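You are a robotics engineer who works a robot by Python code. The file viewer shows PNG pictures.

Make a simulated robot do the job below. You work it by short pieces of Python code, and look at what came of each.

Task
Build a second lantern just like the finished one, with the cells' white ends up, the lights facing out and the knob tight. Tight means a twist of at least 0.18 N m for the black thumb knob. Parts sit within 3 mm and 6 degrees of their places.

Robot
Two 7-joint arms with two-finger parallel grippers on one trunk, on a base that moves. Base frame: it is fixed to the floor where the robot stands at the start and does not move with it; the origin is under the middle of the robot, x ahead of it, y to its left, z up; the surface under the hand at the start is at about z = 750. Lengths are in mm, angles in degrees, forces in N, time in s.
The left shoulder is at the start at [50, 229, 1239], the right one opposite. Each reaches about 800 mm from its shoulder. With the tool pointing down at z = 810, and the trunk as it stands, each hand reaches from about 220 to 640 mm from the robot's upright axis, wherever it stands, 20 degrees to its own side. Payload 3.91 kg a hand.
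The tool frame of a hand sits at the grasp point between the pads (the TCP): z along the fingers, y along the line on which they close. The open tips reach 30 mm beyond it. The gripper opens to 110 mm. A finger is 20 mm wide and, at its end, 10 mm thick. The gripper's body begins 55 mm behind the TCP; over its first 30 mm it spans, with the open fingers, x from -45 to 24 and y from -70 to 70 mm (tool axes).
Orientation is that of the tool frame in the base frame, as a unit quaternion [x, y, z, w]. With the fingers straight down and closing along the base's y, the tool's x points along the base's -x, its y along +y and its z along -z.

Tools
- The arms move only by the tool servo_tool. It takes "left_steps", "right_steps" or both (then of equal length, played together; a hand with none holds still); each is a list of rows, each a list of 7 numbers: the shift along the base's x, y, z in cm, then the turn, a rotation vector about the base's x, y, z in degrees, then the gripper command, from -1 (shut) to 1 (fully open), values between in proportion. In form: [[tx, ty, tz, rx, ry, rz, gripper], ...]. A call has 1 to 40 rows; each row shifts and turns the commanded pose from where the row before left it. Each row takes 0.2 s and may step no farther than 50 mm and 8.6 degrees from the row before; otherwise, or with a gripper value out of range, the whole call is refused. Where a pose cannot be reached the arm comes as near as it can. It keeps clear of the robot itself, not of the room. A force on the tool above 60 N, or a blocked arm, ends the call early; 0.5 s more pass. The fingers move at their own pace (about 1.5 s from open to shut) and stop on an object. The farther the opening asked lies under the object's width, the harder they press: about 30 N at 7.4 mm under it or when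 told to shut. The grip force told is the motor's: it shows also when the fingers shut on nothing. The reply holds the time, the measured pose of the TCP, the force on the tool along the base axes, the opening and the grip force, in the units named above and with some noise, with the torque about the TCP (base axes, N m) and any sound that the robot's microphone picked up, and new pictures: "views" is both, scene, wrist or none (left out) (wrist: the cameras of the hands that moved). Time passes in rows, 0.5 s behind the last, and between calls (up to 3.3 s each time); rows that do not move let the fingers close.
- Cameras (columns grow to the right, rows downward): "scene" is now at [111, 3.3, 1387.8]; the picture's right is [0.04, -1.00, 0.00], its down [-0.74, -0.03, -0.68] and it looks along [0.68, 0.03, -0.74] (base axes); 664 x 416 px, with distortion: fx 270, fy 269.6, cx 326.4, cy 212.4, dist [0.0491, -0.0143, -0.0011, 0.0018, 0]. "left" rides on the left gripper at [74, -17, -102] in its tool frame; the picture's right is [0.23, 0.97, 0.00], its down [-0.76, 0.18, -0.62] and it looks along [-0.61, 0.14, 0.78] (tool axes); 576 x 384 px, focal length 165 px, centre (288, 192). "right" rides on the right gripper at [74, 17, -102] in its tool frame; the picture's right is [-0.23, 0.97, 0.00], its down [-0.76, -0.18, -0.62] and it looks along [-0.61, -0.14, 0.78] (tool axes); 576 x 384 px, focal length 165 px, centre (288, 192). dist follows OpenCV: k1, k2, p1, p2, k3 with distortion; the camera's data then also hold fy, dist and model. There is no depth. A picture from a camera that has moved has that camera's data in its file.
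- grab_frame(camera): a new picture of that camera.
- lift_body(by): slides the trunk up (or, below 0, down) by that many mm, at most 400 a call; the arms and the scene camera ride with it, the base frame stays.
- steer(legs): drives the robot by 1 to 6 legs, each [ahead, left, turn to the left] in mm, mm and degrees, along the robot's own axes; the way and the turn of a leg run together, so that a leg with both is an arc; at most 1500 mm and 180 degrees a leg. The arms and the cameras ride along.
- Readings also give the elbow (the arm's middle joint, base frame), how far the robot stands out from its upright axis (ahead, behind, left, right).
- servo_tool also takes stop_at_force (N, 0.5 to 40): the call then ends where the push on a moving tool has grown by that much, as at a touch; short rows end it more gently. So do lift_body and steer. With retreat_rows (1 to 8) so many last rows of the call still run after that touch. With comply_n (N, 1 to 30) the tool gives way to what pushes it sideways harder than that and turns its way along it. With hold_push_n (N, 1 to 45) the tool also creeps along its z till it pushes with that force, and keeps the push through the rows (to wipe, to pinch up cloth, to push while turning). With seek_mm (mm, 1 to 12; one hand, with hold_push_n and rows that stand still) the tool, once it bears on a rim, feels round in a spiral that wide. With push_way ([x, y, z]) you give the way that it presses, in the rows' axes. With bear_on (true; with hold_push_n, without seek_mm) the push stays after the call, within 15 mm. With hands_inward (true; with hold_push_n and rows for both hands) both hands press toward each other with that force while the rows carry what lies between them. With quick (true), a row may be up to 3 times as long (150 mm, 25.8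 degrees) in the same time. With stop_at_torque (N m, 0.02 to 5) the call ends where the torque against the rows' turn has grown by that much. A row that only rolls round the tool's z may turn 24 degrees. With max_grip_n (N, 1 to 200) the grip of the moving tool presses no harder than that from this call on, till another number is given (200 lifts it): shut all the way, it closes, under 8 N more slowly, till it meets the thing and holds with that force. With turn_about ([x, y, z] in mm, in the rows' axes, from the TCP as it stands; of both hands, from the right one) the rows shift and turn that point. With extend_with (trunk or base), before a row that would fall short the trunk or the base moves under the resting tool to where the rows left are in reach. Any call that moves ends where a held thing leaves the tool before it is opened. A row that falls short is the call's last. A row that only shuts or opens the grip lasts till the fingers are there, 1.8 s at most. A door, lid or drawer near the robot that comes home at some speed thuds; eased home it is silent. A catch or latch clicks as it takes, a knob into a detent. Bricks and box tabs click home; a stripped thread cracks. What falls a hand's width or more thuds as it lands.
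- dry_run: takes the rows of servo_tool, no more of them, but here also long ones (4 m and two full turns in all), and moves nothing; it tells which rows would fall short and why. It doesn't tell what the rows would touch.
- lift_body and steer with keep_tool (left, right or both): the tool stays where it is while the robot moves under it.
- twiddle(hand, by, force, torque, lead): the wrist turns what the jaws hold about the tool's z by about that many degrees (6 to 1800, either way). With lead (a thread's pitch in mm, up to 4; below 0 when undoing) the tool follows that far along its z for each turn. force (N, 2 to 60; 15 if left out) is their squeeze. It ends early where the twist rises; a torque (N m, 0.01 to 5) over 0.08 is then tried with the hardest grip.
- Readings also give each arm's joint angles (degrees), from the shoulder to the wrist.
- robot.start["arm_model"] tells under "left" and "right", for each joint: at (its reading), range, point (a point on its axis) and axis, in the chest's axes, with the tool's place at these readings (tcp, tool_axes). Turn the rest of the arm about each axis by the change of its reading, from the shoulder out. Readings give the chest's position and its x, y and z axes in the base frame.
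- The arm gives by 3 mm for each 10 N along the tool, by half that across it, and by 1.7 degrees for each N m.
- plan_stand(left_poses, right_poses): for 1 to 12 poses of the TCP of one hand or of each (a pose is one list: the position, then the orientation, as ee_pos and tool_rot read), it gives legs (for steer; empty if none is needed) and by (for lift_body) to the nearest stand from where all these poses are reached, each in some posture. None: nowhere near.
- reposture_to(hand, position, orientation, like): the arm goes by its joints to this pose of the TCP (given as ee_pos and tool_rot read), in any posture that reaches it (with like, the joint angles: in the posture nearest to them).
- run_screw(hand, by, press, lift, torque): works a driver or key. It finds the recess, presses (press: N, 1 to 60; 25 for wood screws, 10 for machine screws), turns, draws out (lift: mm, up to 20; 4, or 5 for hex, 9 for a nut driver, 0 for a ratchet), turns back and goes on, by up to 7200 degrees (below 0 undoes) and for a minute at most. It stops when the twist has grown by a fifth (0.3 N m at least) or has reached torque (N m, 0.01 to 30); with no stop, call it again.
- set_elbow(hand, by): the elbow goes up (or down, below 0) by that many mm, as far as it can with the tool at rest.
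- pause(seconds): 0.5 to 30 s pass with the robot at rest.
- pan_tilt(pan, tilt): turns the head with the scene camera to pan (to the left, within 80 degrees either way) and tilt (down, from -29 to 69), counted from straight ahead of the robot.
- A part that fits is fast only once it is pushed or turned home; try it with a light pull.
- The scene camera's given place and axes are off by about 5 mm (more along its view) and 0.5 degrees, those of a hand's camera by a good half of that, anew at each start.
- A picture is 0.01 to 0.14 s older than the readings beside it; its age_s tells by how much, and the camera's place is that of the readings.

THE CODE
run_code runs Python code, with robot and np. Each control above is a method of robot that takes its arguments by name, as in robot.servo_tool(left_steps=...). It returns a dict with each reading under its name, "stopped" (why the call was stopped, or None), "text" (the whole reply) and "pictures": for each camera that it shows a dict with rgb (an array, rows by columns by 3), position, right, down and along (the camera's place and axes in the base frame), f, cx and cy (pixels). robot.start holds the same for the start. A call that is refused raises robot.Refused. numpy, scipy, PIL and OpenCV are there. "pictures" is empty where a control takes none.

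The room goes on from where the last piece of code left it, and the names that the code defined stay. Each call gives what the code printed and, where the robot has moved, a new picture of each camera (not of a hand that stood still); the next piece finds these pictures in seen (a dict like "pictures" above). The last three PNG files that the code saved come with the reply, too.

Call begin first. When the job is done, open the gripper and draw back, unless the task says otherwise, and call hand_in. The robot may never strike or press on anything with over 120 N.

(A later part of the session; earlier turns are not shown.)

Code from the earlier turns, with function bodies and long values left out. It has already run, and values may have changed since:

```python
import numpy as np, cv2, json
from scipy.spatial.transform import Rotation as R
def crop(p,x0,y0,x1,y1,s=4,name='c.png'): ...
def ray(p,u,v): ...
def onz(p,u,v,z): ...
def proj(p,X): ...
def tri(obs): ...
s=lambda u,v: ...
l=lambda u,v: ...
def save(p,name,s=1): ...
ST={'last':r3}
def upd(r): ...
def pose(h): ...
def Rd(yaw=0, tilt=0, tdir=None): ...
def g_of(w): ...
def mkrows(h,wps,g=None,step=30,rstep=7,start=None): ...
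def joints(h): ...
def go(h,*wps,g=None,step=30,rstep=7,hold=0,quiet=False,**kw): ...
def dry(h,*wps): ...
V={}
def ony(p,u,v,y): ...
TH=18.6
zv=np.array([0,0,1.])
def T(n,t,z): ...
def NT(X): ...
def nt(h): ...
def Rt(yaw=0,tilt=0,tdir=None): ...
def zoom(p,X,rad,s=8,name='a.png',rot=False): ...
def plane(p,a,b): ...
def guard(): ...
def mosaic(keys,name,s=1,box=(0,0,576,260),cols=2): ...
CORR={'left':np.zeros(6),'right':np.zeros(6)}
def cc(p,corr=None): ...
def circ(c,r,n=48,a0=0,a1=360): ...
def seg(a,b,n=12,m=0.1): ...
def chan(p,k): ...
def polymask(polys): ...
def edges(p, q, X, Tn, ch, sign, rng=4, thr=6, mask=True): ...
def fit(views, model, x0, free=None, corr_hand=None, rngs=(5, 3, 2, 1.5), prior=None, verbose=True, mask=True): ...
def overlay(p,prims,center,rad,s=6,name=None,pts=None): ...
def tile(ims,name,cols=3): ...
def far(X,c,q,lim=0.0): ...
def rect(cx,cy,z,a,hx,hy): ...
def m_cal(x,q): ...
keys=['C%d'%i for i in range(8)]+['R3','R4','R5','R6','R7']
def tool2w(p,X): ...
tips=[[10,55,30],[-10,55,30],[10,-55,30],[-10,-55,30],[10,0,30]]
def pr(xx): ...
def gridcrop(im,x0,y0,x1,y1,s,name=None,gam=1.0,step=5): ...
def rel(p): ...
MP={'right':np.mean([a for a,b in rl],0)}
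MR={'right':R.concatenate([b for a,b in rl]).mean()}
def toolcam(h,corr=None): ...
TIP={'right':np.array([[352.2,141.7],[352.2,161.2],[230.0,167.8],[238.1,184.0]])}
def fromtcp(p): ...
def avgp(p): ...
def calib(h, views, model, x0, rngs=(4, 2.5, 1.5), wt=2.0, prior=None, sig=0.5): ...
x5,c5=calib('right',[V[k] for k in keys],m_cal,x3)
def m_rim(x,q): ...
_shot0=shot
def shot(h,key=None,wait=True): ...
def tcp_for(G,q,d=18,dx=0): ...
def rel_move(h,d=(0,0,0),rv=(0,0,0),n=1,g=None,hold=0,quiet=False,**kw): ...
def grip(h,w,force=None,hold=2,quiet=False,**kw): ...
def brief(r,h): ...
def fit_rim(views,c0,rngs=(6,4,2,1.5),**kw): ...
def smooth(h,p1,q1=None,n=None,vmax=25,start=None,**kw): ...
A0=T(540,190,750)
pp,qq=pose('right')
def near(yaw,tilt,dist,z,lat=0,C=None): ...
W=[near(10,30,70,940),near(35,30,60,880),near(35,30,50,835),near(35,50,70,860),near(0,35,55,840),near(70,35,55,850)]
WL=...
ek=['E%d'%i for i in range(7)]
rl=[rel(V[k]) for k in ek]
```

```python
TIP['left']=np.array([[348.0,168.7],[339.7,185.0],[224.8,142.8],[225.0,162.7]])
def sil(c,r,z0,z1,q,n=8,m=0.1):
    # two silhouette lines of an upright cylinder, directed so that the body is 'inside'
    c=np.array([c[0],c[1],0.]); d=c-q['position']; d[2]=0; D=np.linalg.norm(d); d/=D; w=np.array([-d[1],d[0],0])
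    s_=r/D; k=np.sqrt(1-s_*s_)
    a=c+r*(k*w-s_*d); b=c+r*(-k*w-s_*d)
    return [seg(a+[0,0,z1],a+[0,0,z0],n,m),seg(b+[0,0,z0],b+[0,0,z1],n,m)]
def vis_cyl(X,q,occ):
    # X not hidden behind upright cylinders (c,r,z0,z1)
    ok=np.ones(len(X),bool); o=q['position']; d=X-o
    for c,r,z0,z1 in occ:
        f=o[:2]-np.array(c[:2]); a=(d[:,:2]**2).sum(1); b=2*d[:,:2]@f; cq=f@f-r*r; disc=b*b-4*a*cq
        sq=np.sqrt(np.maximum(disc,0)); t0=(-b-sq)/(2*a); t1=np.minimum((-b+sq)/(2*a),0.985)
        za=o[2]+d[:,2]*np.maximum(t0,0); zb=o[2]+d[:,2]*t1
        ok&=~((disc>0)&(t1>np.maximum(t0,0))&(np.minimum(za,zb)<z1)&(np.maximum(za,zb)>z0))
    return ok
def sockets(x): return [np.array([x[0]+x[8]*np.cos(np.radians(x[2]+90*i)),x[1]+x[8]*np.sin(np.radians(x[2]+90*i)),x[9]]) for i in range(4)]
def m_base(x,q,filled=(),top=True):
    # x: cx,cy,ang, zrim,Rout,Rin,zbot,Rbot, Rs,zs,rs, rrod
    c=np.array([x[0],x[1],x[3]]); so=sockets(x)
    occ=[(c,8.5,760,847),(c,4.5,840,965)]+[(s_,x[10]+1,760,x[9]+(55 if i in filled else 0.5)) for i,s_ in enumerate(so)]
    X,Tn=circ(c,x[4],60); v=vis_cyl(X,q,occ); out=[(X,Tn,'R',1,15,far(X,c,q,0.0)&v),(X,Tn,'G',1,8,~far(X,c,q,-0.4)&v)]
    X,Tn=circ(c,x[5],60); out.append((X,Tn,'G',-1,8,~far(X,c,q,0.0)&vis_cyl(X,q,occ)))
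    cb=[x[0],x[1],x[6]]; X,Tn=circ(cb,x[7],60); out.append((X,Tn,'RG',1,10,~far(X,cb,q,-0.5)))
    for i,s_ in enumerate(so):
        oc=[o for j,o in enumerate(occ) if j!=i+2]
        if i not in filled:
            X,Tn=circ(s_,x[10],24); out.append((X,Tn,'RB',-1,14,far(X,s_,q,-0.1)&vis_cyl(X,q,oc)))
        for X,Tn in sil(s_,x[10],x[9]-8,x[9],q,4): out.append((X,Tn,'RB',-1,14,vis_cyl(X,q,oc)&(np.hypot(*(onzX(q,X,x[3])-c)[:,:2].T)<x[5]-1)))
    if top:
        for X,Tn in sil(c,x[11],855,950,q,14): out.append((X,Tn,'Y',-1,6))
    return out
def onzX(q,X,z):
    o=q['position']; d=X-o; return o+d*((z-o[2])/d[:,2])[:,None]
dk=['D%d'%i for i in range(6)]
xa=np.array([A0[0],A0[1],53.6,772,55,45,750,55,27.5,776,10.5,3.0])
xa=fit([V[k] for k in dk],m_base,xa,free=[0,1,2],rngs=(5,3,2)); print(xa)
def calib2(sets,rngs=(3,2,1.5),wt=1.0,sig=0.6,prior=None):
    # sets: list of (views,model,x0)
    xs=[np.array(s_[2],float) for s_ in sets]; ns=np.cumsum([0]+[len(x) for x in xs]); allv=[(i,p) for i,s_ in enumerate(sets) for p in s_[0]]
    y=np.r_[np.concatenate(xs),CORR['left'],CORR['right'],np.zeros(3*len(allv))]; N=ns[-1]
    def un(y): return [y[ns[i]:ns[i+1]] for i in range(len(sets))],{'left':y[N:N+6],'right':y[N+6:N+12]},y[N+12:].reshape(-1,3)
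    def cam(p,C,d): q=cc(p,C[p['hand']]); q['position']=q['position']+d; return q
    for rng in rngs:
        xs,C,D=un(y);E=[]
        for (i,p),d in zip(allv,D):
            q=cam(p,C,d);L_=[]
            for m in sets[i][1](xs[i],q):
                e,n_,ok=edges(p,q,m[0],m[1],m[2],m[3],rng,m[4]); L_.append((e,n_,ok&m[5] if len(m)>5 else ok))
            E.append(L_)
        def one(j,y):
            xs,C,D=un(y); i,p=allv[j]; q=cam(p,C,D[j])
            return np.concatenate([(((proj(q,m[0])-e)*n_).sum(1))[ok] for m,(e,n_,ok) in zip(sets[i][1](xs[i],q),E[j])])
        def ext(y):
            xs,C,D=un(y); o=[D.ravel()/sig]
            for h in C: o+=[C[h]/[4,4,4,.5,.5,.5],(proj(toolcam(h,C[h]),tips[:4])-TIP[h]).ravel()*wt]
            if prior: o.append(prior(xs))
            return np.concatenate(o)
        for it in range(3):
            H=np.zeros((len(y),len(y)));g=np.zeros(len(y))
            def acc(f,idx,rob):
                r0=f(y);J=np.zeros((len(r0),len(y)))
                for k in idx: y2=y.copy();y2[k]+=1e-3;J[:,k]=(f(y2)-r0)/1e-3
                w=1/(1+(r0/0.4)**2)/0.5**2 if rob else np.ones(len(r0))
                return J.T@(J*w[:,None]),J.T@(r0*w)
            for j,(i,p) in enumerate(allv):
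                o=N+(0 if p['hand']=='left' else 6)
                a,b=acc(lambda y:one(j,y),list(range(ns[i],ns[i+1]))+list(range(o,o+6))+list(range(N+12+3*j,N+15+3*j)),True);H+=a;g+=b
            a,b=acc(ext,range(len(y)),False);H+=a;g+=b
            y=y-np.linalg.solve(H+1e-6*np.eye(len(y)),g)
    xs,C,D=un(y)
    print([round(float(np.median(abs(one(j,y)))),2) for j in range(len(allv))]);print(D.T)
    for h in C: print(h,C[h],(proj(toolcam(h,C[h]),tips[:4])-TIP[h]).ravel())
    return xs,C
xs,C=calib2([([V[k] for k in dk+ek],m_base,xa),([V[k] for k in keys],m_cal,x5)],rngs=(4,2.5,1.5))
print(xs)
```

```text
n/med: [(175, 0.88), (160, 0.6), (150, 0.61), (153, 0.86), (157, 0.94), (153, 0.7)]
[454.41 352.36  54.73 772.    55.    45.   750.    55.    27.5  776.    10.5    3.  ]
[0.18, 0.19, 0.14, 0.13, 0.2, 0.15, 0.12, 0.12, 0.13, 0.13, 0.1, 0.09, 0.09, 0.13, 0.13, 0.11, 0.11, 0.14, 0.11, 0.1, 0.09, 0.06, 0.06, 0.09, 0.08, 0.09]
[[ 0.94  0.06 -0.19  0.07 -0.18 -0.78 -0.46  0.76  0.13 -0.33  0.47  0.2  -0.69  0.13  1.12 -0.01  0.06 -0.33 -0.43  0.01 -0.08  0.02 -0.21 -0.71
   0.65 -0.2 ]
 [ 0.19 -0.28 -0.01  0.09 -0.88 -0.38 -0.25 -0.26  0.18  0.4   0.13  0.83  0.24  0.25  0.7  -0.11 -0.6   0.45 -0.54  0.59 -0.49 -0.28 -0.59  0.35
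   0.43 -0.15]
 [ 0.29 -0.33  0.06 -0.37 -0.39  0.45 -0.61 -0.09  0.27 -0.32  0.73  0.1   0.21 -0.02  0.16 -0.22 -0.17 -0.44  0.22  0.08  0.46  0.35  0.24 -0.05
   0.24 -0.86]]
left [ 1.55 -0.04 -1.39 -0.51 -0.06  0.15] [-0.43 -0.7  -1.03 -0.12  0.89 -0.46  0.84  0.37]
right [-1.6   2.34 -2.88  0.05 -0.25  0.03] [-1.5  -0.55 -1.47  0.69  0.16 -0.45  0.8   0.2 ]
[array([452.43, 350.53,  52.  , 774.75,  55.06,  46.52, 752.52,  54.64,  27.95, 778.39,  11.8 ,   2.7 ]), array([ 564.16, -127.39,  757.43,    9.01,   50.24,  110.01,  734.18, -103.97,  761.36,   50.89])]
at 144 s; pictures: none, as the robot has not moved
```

```python
CORR.update({k:v.copy() for k,v in C.items()})
xs,C=calib2([([V[k] for k in dk+ek],m_base,xs[0]),([V[k] for k in keys],m_cal,xs[1])],rngs=(2,1.5),prior=lambda xs:np.array([(xs[1][2]-756.2)/0.1,(xs[0][6]-750.7)/0.2]))
print(xs); CORR.update({k:v.copy() for k,v in C.items()}); XB=xs[0].copy(); XR=xs[1].copy()
ra=np.radians(XR[3]); ru=np.array([np.cos(ra),np.sin(ra),0]); rw=np.array([-ru[1],ru[0],0]); rc=np.array([XR[0],XR[1],0])
def m_cell(x,q):
    c=x[:3]; X,Tn=circ(c,x[3],24); out=[(X,Tn,'B',1,20,far(X,c,q,-0.1))]
    for X,Tn in sil(c,x[3],x[2]-11,x[2],q,5): out.append((X,Tn,'B',1,20))
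    for X,Tn in sil(c,x[4],x[2]-48,x[2]-14,q,8): out.append((X,Tn,'BR',1,10))
    return out
CELL=[]
for i in range(4):
    c0=rc-ru*25+rw*(78-52*i)+[0,0,821]
    x=fit([V[k] for k in keys[:8]],m_cell,list(c0)+[9,9],rngs=(4,3,2,1.5)); CELL.append(x); print(x,(x[:3]-rc)@ru,(x[:3]-rc)@rw,NT(x[:3]))
tile([overlay(V[k],sum([m_cell(x,cc(V[k])) for x in CELL],[]),rc+[0,0,800],100,4) for k in ['C0','C5']],'a.png',2)
tile([gridcrop(V['C5']['rgb'],180,85,340,160,8,step=10),gridcrop(V['C7']['rgb'],150,0,310,75,8,step=10)],'b.png',1)
```

```text
[0.17, 0.19, 0.14, 0.15, 0.2, 0.14, 0.11, 0.12, 0.14, 0.14, 0.09, 0.09, 0.09, 0.13, 0.14, 0.11, 0.1, 0.13, 0.1, 0.09, 0.09, 0.07, 0.07, 0.09, 0.08, 0.09]
[[ 0.8   0.03 -0.22 -0.13 -0.42 -0.57 -0.28  0.84  0.17 -0.57  0.62  0.28 -0.56  0.15  1.15 -0.03  0.02 -0.47 -0.69 -0.04 -0.26  0.15 -0.09 -0.64
   0.84 -0.1 ]
 [ 0.21 -0.4  -0.14 -0.28 -0.79 -0.71 -0.27 -0.21  0.26  0.69  0.04  1.08  0.53  0.26  0.64 -0.21 -0.9   0.47 -0.64  0.68 -0.37 -0.2  -0.55  0.41
   0.51 -0.11]
 [ 0.27 -0.47 -0.18 -0.72 -0.65  0.19 -0.49 -0.15 -0.01 -0.57  0.5  -0.18  0.01 -0.08  0.11 -0.26 -0.27 -0.44  0.17  0.03  0.4   0.39  0.31 -0.04
   0.26 -0.89]]
left [ 1.81 -0.59 -1.55 -0.49 -0.04  0.15] [-0.82 -0.02 -1.39  0.49  0.62  0.3   0.58  1.06]
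right [-1.75  1.68 -2.7   0.03 -0.24  0.04] [-1.26  0.11 -1.25  1.32  0.23  0.17  0.88  0.79]
[array([452.75, 350.69,  52.  , 773.52,  55.23,  46.67, 750.97,  54.64,  28.04, 777.17,  11.83,   2.71]), array([ 564.12, -127.58,  756.21,    9.  ,   50.35,  110.26,  734.33, -104.09,  760.37,   50.97])]
n/med: [(38, 0.3), (31, 0.57), (37, 0.51), (30, 0.48), (39, 0.26), (36, 0.66), (38, 0.42), (39, 0.23)]
[527.22 -54.4  820.64   9.11   9.86] -24.98767628895142 78.05555753951235 [ 482.3 -219.7  820.6]
n/med: [(36, 0.34), (39, 0.8), (38, 0.2), (36, 0.23), (39, 0.42), (33, 0.64), (30, 0.33), (39, 0.41)]
[ 535.4  -105.8   820.07    9.19   10.17] -24.94944284201998 26.004424125870685 [ 473.7 -271.   820.1]
n/med: [(37, 0.13), (39, 0.8), (39, 0.12), (39, 0.26), (39, 0.46), (37, 0.75), (31, 0.53), (23, 0.15)]
[ 543.44 -156.92  820.62    9.15    9.46] -25.011046064801135 -25.73972143802558 [ 465.  -322.1  820.6]
n/med: [(38, 0.32), (15, 0.78), (35, 0.33), (25, 0.24), (36, 0.26), (37, 0.48), (37, 0.81), (2, 1.53)]
[ 551.25 -207.46  821.66    9.31    8.75] -25.207947351692965 -76.88256149968255 [ 456.3 -372.5  821.7]
at 144 s; pictures: a.png, b.png
```

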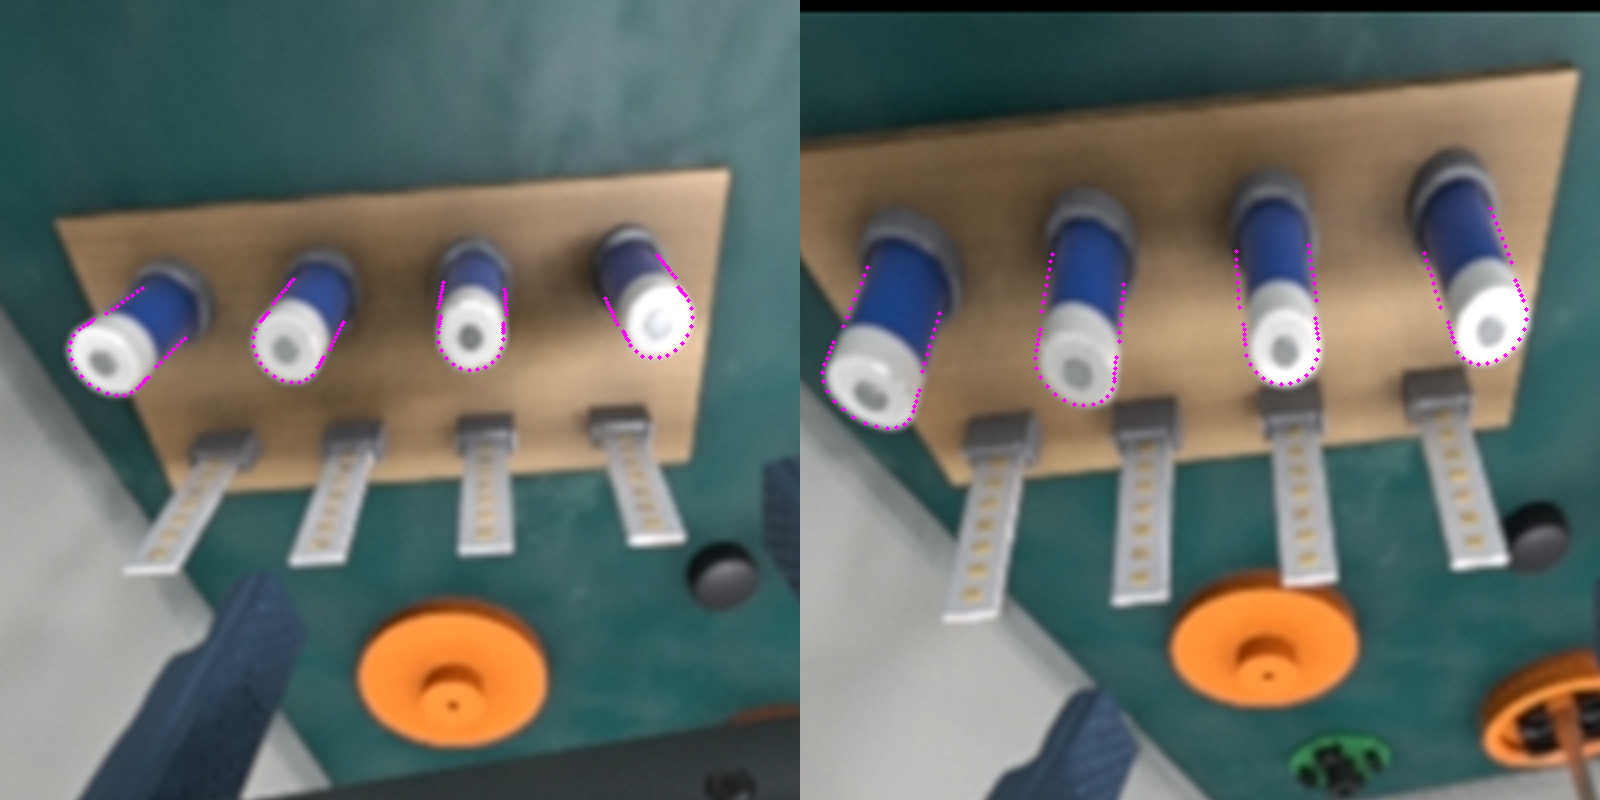

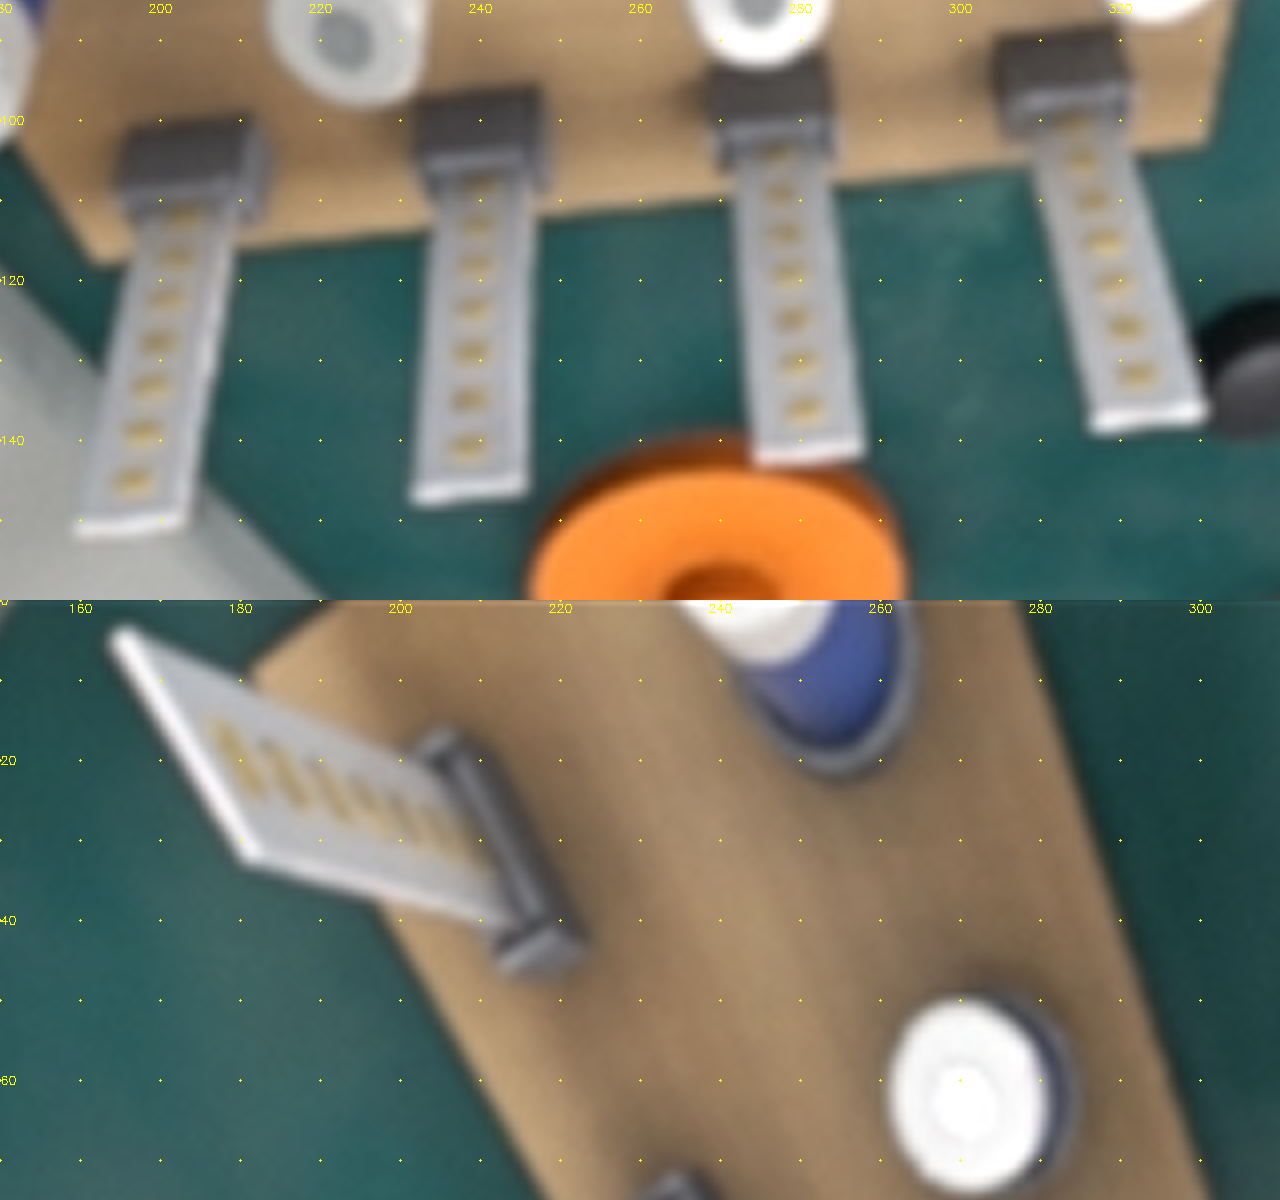

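```python
def uw(yawW):
    a=np.radians(yawW); return np.array([np.cos(a),np.sin(a),0]),np.array([-np.sin(a),np.cos(a),0])
U,Wv=uw(XB[2]); AC=np.array([XB[0],XB[1],0])
SK=AC-U*28+[0,0,777]
def cam_at(h,pos,q): return (np.array(pos)-q.apply(MP[h]),q)
OBS=cam_at('left',SK+Wv*155+[0,0,140],Rd(XB[2]))
print(NT(OBS[0]))
WL=[(T(600,320,960),Rt(-110,10)),(T(540,360,960),Rt(-30,0)),(OBS[0]+[0,0,100],OBS[1]),OBS]
dry('left',*WL)
r=go('left',*WL,g=-0.8)
p=shot('left','O0'); overlay(p,m_base(XB,cc(p)),SK,70,7,'a.png')
# strips
def m_strip(x,q):
    # top centre, yaw, lean along u, lean along w
    u,w=uw(x[3]); c=x[:3]; dn=-zv+u*x[4]/100+w*x[5]/100; hw=x[6]
    out=[seg(c+w*hw,c+w*hw+dn*62,12)+('B',1,15),seg(c-w*hw+dn*62,c-w*hw,12)+('B',1,15),seg(c-w*hw+u*1,c+w*hw+u*1,6)+('B',1,15)]
    return out
STR=[]
for i in range(4):
    c0=rc+ru*25+rw*(78-52*i)+[0,0,843]
    x=fit([V[k] for k in ['C0','C1','C4','C5','C6']],m_strip,list(c0)+[9,0,0,8],free=[0,1,2,4,5,6],rngs=(4,3,2,1.5)); STR.append(x); print(x,(x[:3]-rc)@ru,(x[:3]-rc)@rw,NT(x[:3]))
```

```text
[483.9 357.8 815. ]
every row is in reach
left t 150.2 NT [484.8 357.3 815.4] z [-0.005, -0.003, -1.0] yawT 33.5 F [-1.2, -0.8, 0.0] M [-0.02, 0.01, -0.02] w 10.7 gf 0.2 elb [ 313.5  593.6 1067.2] 
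n/med: [(27, 0.11), (28, 0.43), (27, 0.05), (30, 0.42), (28, 0.24)]
[579.34 -46.32 848.2    9.    -0.31   0.42   8.71] 27.75823616430559 77.87978655594715 [ 534.3 -228.7  848.2]
n/med: [(26, 0.09), (29, 0.59), (28, 0.58), (30, 0.43), (24, 0.39)]
[587.53 -97.88 847.93   9.    -0.87   1.25   8.69] 27.7728330597835 25.667242509858916 [ 525.6 -280.2  847.9]
n/med: [(29, 0.12), (29, 0.48), (29, 0.73), (30, 0.46), (28, 0.26)]
[ 594.79 -148.69  848.92    9.     -0.3     0.72    9.1 ] 26.98745244987799 -25.648845719455192 [ 516.3 -330.6  848.9]
n/med: [(25, 0.1), (23, 0.43), (17, 0.51), (24, 0.34), (28, 0.22)]
[ 603.56 -199.91  847.96    9.     -4.12    3.99    9.39] 27.641020385434146 -77.60978610006418 [ 508.3 -382.   848. ]
at 151 s; pictures: scene, left, a.png
```

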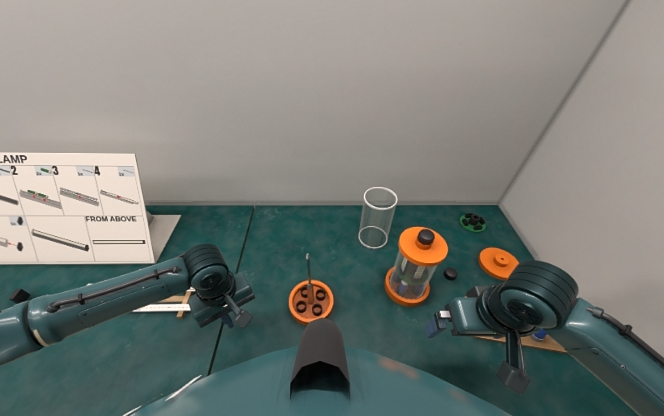

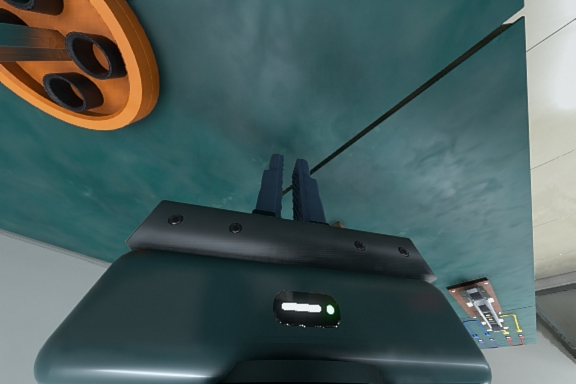

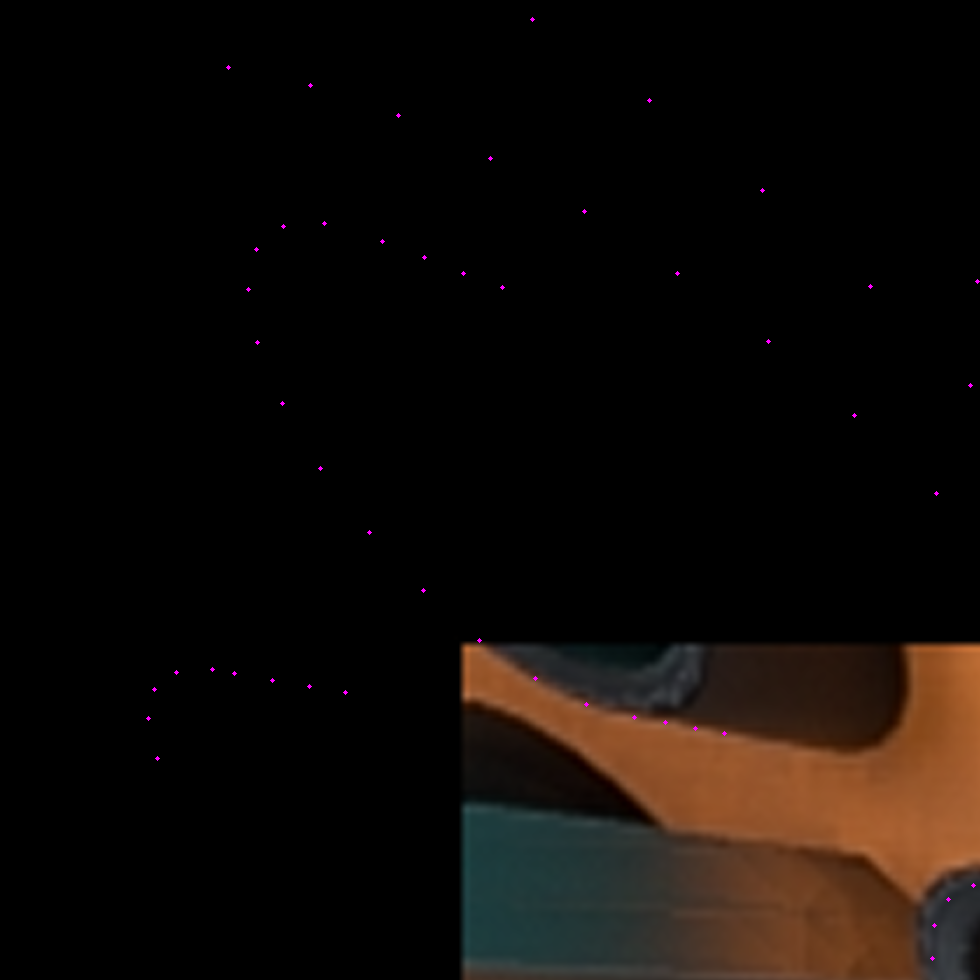

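```python
tc=toolcam('right')
def onx(p,u,v,x): o,d=ray(p,u,v); return o+d*(x-o[0])/d[0]
for xx in (24,14):
    print(xx,[onx(tc,u,v,xx).round(0).tolist() for u,v in [(148,272),(452,236),(168,236),(422,196),(152,280),(445,243),(98,365),(545,360),(445,207)]])
print([onx(tc,u,v,10).round(1).tolist() for u,v in [(375,152),(386,154),(424,194),(213,186),(204,190),(181,229)]])
def box(x0,x1,y0,y1,z0,z1,st=10):
    g=np.stack(np.meshgrid(*[np.linspace(a,b,max(2,int(np.ceil((b-a)/st))+1)) for a,b in ((x0,x1),(y0,y1),(z0,z1))],indexing='ij'),-1)
    m=np.ones(g.shape[:3],bool); m[1:-1,1:-1,1:-1]=False
    return g[m]
def handpts(h,w=30):
    cy=MP[h][1]; a=w/2
    P_=[box(-45,24,-70,70,-85,-55),box(-48,35,-72,72,-125,-85),box(-45,45,-45,45,-235,-125),box(60,105,cy-24,cy+24,-135,-88),box(30,90,cy-12,cy+12,-165,-125)]
    for s_ in (1,-1):
        for (t_,z0,z1) in ((10,10,30),(16,-55,10)):
            lo,hi=sorted((s_*a,s_*(a+t_))); P_.append(box(-10,10,lo,hi,z0,z1,5))
    return np.vstack(P_)
from scipy.spatial import cKDTree
def hp(h,pq,w=30): return pq[0]+pq[1].apply(handpts(h,w))
def gap(a,b): return float(cKDTree(a).query(b)[0].min())
def camfor(h,pq):
    t=toolcam(h); q=pq[1]
    return dict(position=pq[0]+q.apply(t['position']),right=q.apply(t['right']),down=q.apply(t['down']),along=q.apply(t['along']),f=165.4,cx=288.,cy=192.)
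qI=Rd(XB[2],30)
RH=np.vstack([hp('right',(tcp_for(SK+[0,0,53+dz],qI,18),qI)) for dz in (-15,0,30)])
basepts=np.vstack([circ(AC+[0,0,z],55,40)[0] for z in (760,775)]+[seg(AC+[0,0,770],AC+[0,0,961],30,0)[0]])
best=[]
for dy in (-25,-35,-45,-60):
  for tilt in (0,15,30):
    for lat in (160,180,200,220):
      for ah in (0,25,50):
        for zc in (110,140):
            q=Rd(XB[2]+dy,tilt); pq=cam_at('left',SK+Wv*lat+U*ah+[0,0,zc],q); cm=camfor('left',pq)
            uv=proj(cm,[SK,SK+[0,0,45],SK-U*20,SK+U*20])
            if uv[:,0].min()<15 or uv[:,1].min()<10 or uv[:,1].max()>200: continue
            H_=hp('left',pq,11)
            if H_[:,2].min()<775: continue
            g1=gap(RH,H_); g2=gap(basepts,H_)
            if min(g1,g2)>28: best.append((round(np.linalg.norm(uv[2]-uv[3])/40,2),dy,tilt,lat,ah,zc,round(g1),round(g2),uv[0].round(),uv[1].round()))
for b in sorted(best,key=lambda b:-b[0])[:8]: print(b)
```

```text
24 [[24.0, -52.0, -74.0], [24.0, 54.0, -75.0], [24.0, -54.0, -57.0], [24.0, 56.0, -57.0], [24.0, -47.0, -78.0], [24.0, 51.0, -77.0], [24.0, -48.0, -100.0], [24.0, 51.0, -101.0], [24.0, 59.0, -64.0]]
14 [[14.0, -65.0, -68.0], [14.0, 61.0, -69.0], [14.0, -68.0, -47.0], [14.0, 64.0, -48.0], [14.0, -60.0, -72.0], [14.0, 57.0, -71.0], [14.0, -60.0, -98.0], [14.0, 57.0, -100.0], [14.0, 68.0, -56.0]]
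[[10.0, 64.7, 5.5], [10.0, 69.7, -0.2], [10.0, 68.4, -43.1], [10.0, -62.5, 3.9], [10.0, -69.2, 0.5], [10.0, -67.2, -39.5]]
(np.float64(2.67), -35, 30, 180, 0, 110, 35, 79, array([69., 61.]), array([ 24., 109.]))
(np.float64(2.43), -35, 15, 160, 25, 140, 33, 76, array([80., 59.]), array([16., 85.]))
(np.float64(2.41), -45, 30, 180, 25, 110, 40, 73, array([81., 71.]), array([ 41., 118.]))
(np.float64(2.28), -45, 15, 160, 50, 140, 44, 75, array([82., 68.]), array([22., 95.]))
(np.float64(2.27), -35, 30, 200, 0, 140, 52, 97, array([82., 47.]), array([46., 85.]))
(np.float64(2.18), -45, 30, 180, 25, 140, 40, 73, array([103.,  47.]), array([69., 85.]))
(np.float64(2.18), -45, 30, 200, 25, 110, 54, 89, array([78., 84.]), array([ 41., 128.]))
(np.float64(2.14), -35, 30, 220, 0, 140, 68, 115, array([72., 56.]), array([38., 93.]))
at 151 s; pictures: none, as the robot has not moved
```

```python
OBS=cam_at('left',SK+Wv*187+[0,0,115],Rd(XB[2]-36,30))
r=go('left',(OBS[0]+[0,0,30],OBS[1]),OBS)
p=shot('left','O0'); overlay(p,m_base(XB,cc(p)),SK+[0,0,5],70,7,'a.png')
def guard(lim=-340,by=-90):
    e=NT(ST['last']['right_elbow'])
    if e[1]<lim:
        r=upd(robot.set_elbow(hand='right',by=by)); print('elbow lowered',e,NT(r['right_elbow']))
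qP=Rt(-60,30)
def cellpos(i): return rc-ru*25+rw*(78-52*i)+[0,0,821]
Gc=cellpos(0)-[0,0,12]
dry('right',(T(430,-170,910),Rt(-40,25)),(tcp_for(Gc,qP)+[0,0,70],qP),(tcp_for(Gc,qP),qP))
r=go('right',(T(430,-160,910),Rt(-40,25)),g=g_of(34)); guard()
r=go('right',(tcp_for(Gc,qP)+[0,0,70],qP)); guard()
r=go('right',(tcp_for(Gc,qP)+[0,0,32],qP))
p=shot('right','K0'); x=fit([p],m_cell,list(cellpos(0))+[9.2,9.5],free=[0,1],rngs=(4,3,2),mask=False); print(x[:3]-cellpos(0))
overlay(p,m_cell(list(cellpos(0))+[9.2,9.5],cc(p))+[tool2w(p,[[0,0,18]])],Gc,70,7,'b.png');
```

```text
left t 152.8 NT [530.8 342.1 841.5] z [0.48, 0.137, -0.866] yawT -2.7 F [0.0, -1.0, 0.2] M [-0.01, 0.03, -0.01] w 10.7 gf 0.2 elb [ 306.4  605.7 1084.1] 
every row is in reach
right t 155.0 NT [ 430.7 -159.3  909.3] z [0.391, -0.149, -0.908] yawT -40.3 F [-0.3, 0.1, 0.5] M [0.0, 0.03, 0.0] w 34.4 gf 0.0 elb [ 128.3 -275.9 1005.6] 
right t 156.1 NT [ 477.9 -212.   893.2] z [0.374, -0.334, -0.865] yawT -59.8 F [0.7, 0.4, 0.4] M [-0.02, -0.01, 0.01] w 34.4 gf 0.0 elb [ 167.5 -249.1  989.5] 
right t 156.9 NT [ 475.1 -211.5  856.4] z [0.38, -0.333, -0.863] yawT -59.9 F [0.0, 0.2, 0.0] M [-0.02, -0.01, 0.01] w 34.4 gf 0.0 elb [ 154.9 -250.4  983.9] 
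n/med: [(35, 0.35)]
[-0.43  0.51  0.  ]
at 157 s; pictures: scene, right, left, a.png, b.png
```

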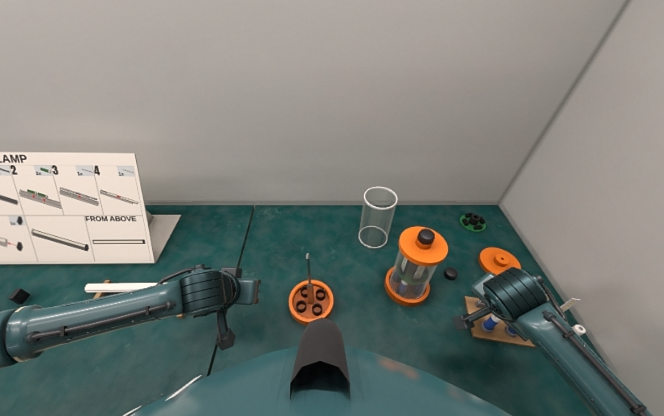

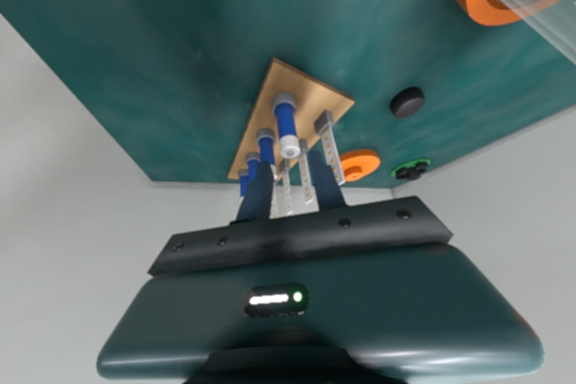

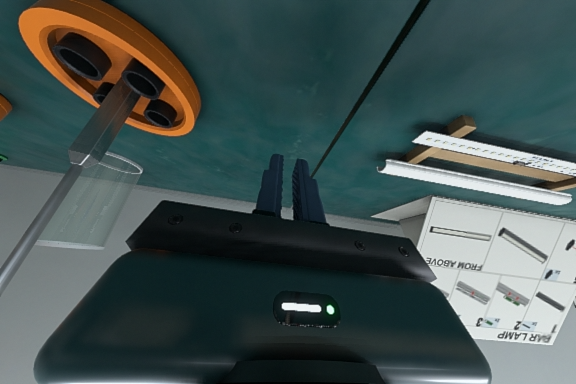

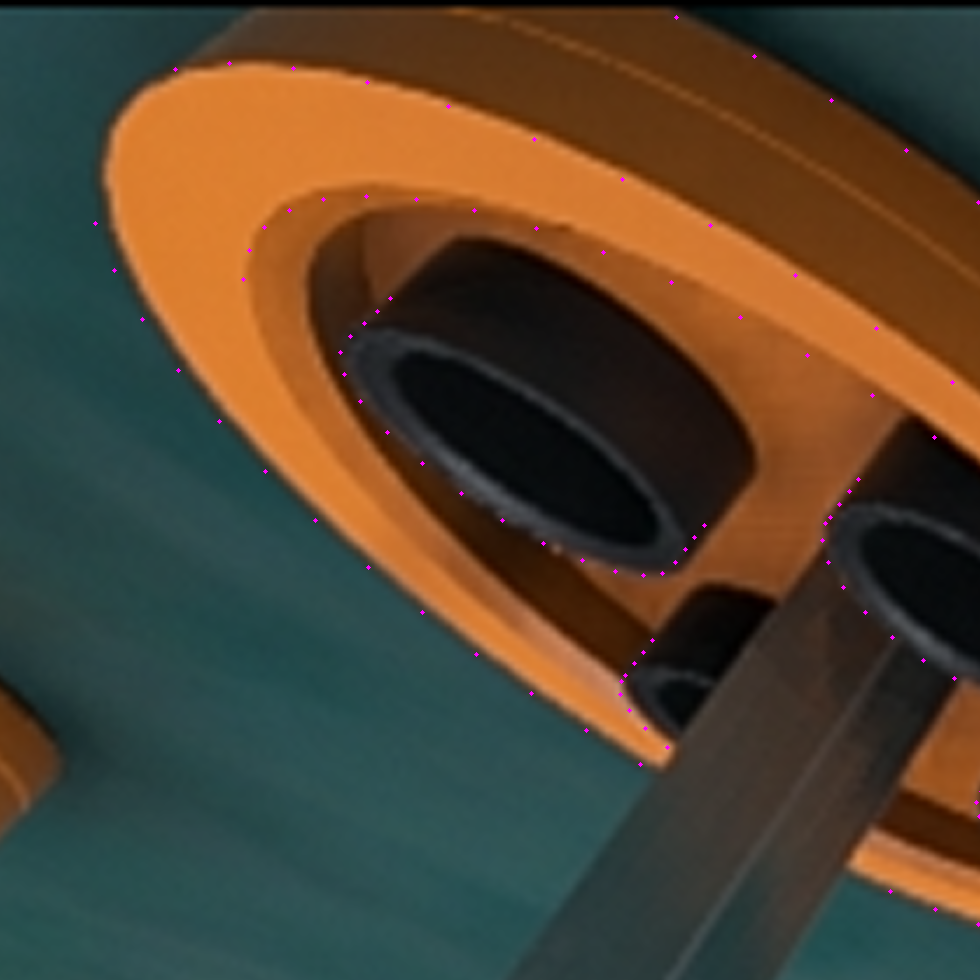

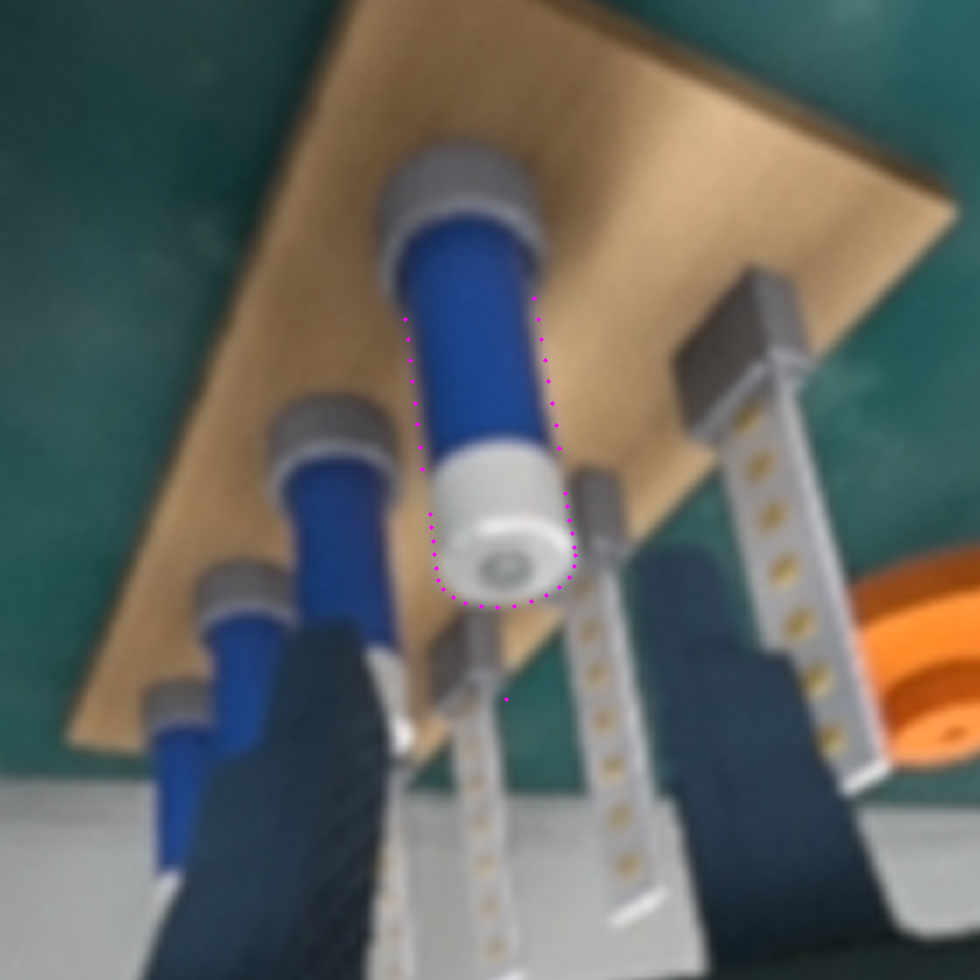

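```python
r=go('right',(tcp_for(Gc,qP),qP),step=8,stop_at_force=5,hold=2)
p=shot('right','K1'); x=fit([p],m_cell,list(cellpos(0))+[9.2,9.5],free=[0,1],rngs=(4,3,2),mask=False); print(x[:3]-cellpos(0))
r=grip('right',0,force=25)
r=rel_move('right',(0,0,30),n=10,stop_at_force=8)
r=rel_move('right',(0,0,50),n=3,hold=1)
p=shot('right','K2'); overlay(p,[tool2w(p,[[0,0,18]])],tool2w(p,[0,0,18])-[0,0,20],60,8,'a.png');
```

```text
right t 159.2 NT [ 479.3 -212.7  826.5] z [0.369, -0.333, -0.868] yawT -60.4 F [0.0, -0.1, -0.4] M [0.0, 0.02, 0.01] w 34.4 gf 0.1 elb [ 153.4 -242.6  979.7] 
n/med: [(24, 0.42)]
[ 1.52 -0.55  0.  ]
right t 161.1 NT [ 479.3 -212.8  826.5] z [0.368, -0.332, -0.869] yawT -60.2 F [0.7, -0.1, -0.8] M [-0.02, 0.01, 0.0] w 17.1 gf 20.9 elb [ 153.4 -242.6  979.7] 
right t 163.5 NT [ 480.  -211.5  854.6] z [0.368, -0.332, -0.869] yawT -60.2 F [-0.4, 1.1, -0.1] M [0.0, 0.01, 0.0] w 16.5 gf 21.6 elb [ 159.2 -243.8  984.4] 
right t 164.5 NT [ 478.8 -211.3  906.9] z [0.368, -0.332, -0.869] yawT -60.2 F [0.1, 0.0, 0.0] M [-0.01, -0.01, 0.03] w 16.5 gf 21.0 elb [ 172.3 -253.5  989.3]
at 165 s; pictures: scene, right, a.png
```

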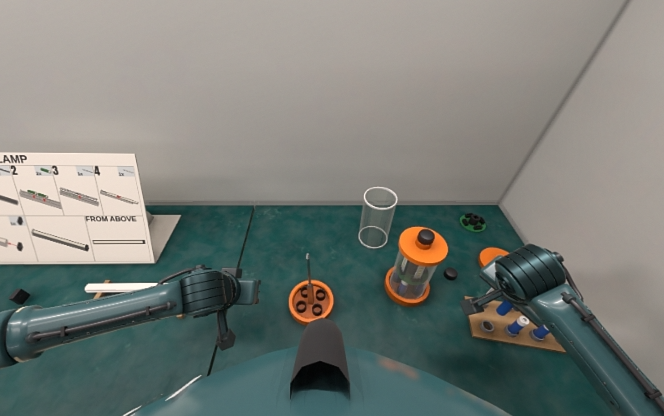

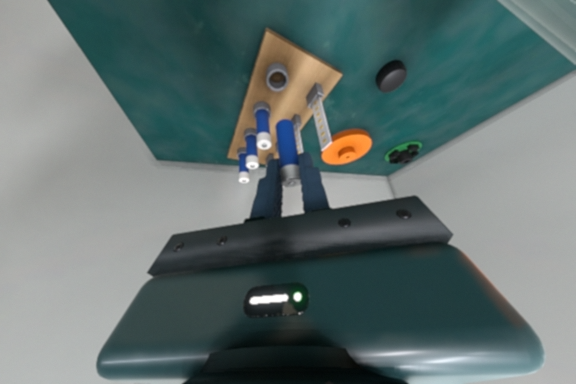

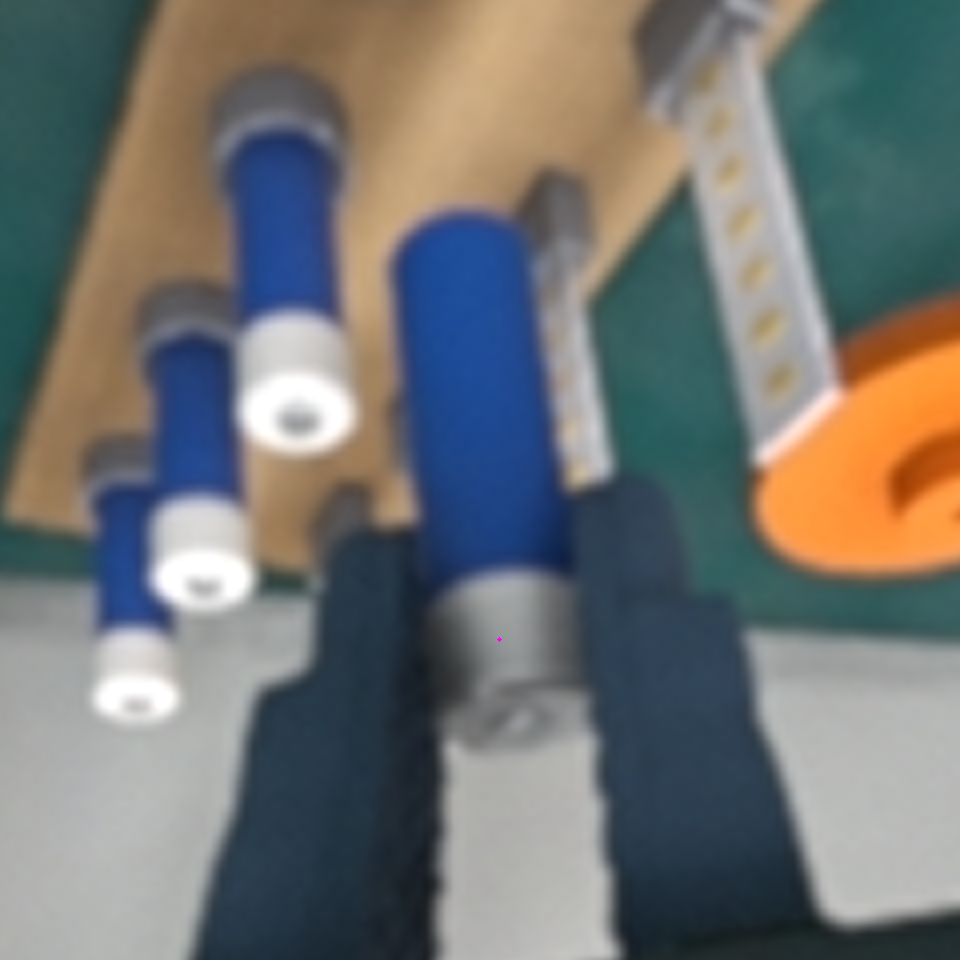

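```python
def hover_cell(dz=8):
    tgt=tcp_for(SK+[0,0,54+dz],qI,18)
    r=go('right',(T(430,-150,910),Rt(-40,25)),(T(415,-20,905),Rt(0,25)),(tgt-U*30+[0,0,35],qI),quiet=True)
    if r['stopped']: brief(r,'right'); return r
    return go('right',(tgt+[0,0,15],qI),(tgt,qI),step=12)
def m_held(x,q):
    # bottom centre xyz, lean along U, lean along W (per cent)
    b=np.array(x[:3]); ax=zv+U*x[3]/100+Wv*x[4]/100; out=[]
    X,Tn=circ(b,9.0,24); out.append((X,Tn,'BR',1,10,~far(X,b,q,-0.2)))
    for X,Tn in sil(b,9.0,b[2]+1,b[2]+34,q,10):
        X=X+(ax-zv)*(X[:,2:]-b[2]); out.append((X,Tn,'BR',1,10))
    return out
def look_cell(b0,filled=(),name='a.png'):
    pr_=shot('right'); pl=shot('left',wait=False); res=[]
    Ps=[]
    for p in (pl,pr_):
        # shift each view so that the base lies where XB says
        def mm(x,q): return [(m[0]+x[:3],)+m[1:5]+((m[5] if len(m)>5 else True)&vis_cyl(m[0],q,[(b0,11,b0[2]-1,b0[2]+66)]),) for m in m_base(XB,q,filled,top=False)]
        d=fit([p],mm,[0,0,0],rngs=(4,2.5,1.5),prior=lambda x:x/2.,verbose=False,mask=False); q=dict(p); q['position']=p['position']-d; Ps.append(q); res.append(d)
    x=fit(Ps,m_held,list(b0)+[0,0],rngs=(6,4,2,1.5),mask=False,prior=lambda x:x[3:]/3.)
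    e=x[:3]-SK; print('view shifts',res,'cell bottom - socket: U %.2f W %.2f z %.2f lean'%(e@U,e@Wv,e[2]),x[3:])
    tile([overlay(p,m_held(x,cc(p))+[circ(SK,11.8,24)[0]],SK+[0,0,12],r_,s_) for p,r_,s_ in zip(Ps,(70,35),(5,10))],name,2)
    return x,e
r=hover_cell()
x,e=look_cell(SK+[0,0,8])
```

```text
right t 170.2 NT [510.9 167.8 854.7] z [0.304, 0.395, -0.867] yawT 33.4 F [0.6, 0.1, -0.7] M [0.01, 0.01, 0.02] w 16.8 gf 21.4 elb [ 277.2 -134.7  958. ] 
n/med: [(22, 0.25), (26, 0.4)]
view shifts [array([-0.9 ,  0.55, -0.28]), array([0.42, 0.52, 0.27])] cell bottom - socket: U 0.61 W 0.50 z 9.62 lean [-0.39 -0.29]
at 171 s; pictures: scene, right, a.png
```

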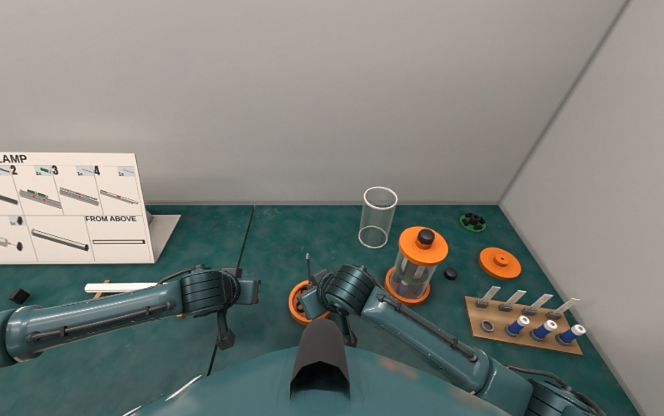

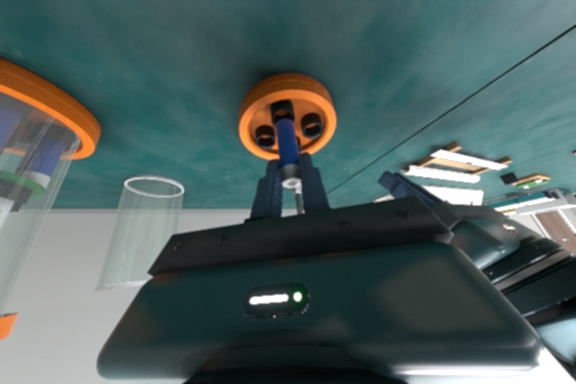

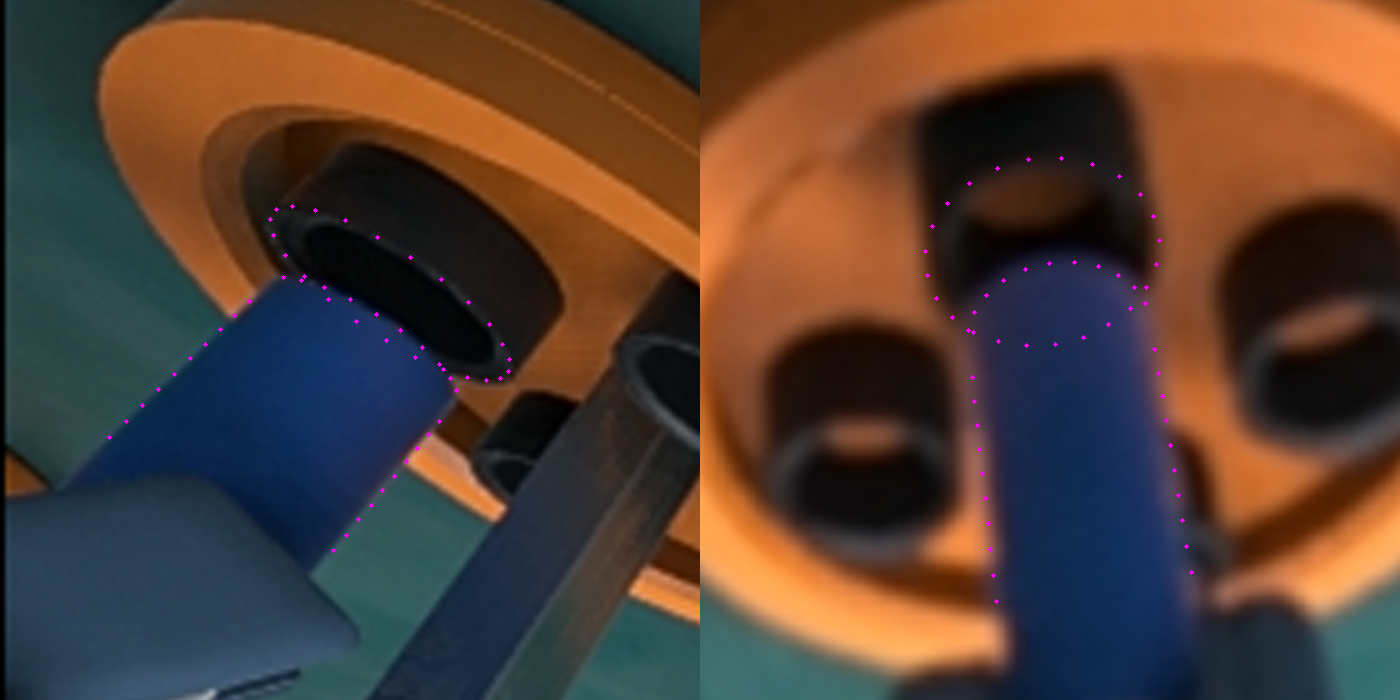

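```python
z0=pose('right')[0][2]; zb=x[2]
r=rel_move('right',-(e@U)*U-(e@Wv)*Wv+[0,0,-4],n=2,hold=1)
r=rel_move('right',(0,0,-26),n=20,stop_at_force=6)
r=upd(robot.pause(seconds=0.5)); brief(r,'right'); print('cell bottom z',zb+pose('right')[0][2]-z0)
pl=shot('left',wait=False); overlay(pl,[circ(SK,11.8,24)[0]],SK+[0,0,12],70,6,'a.png');
```

```text
right t 171.3 NT [510.1 166.4 850.6] z [0.304, 0.395, -0.867] yawT 33.4 F [-0.2, 1.2, -0.4] M [0.02, -0.01, -0.02] w 16.8 gf 21.0 elb [ 276.8 -136.5  961.6] 
right t 175.7 NT [509.7 167.6 831.5] z [0.309, 0.397, -0.864] yawT 33.4 F [0.3, -0.2, 0.1] M [0.02, -0.02, 0.02] w 16.8 gf 21.2 elb [ 268.3 -138.7  957.4] STOP stopped in row 19 (right hand): the force on the tool changed by as much as was asked; the commanded pose now lies on the row's line, as far along as the tool got
right t 176.2 NT [509.7 167.6 831.5] z [0.309, 0.397, -0.864] yawT 33.4 F [-0.2, -0.2, -0.4] M [-0.01, -0.04, 0.01] w 16.8 gf 21.5 elb [ 268.3 -138.7  957.4] 
cell bottom z 763.3216740765699
at 176 s; pictures: scene, right, a.png
```

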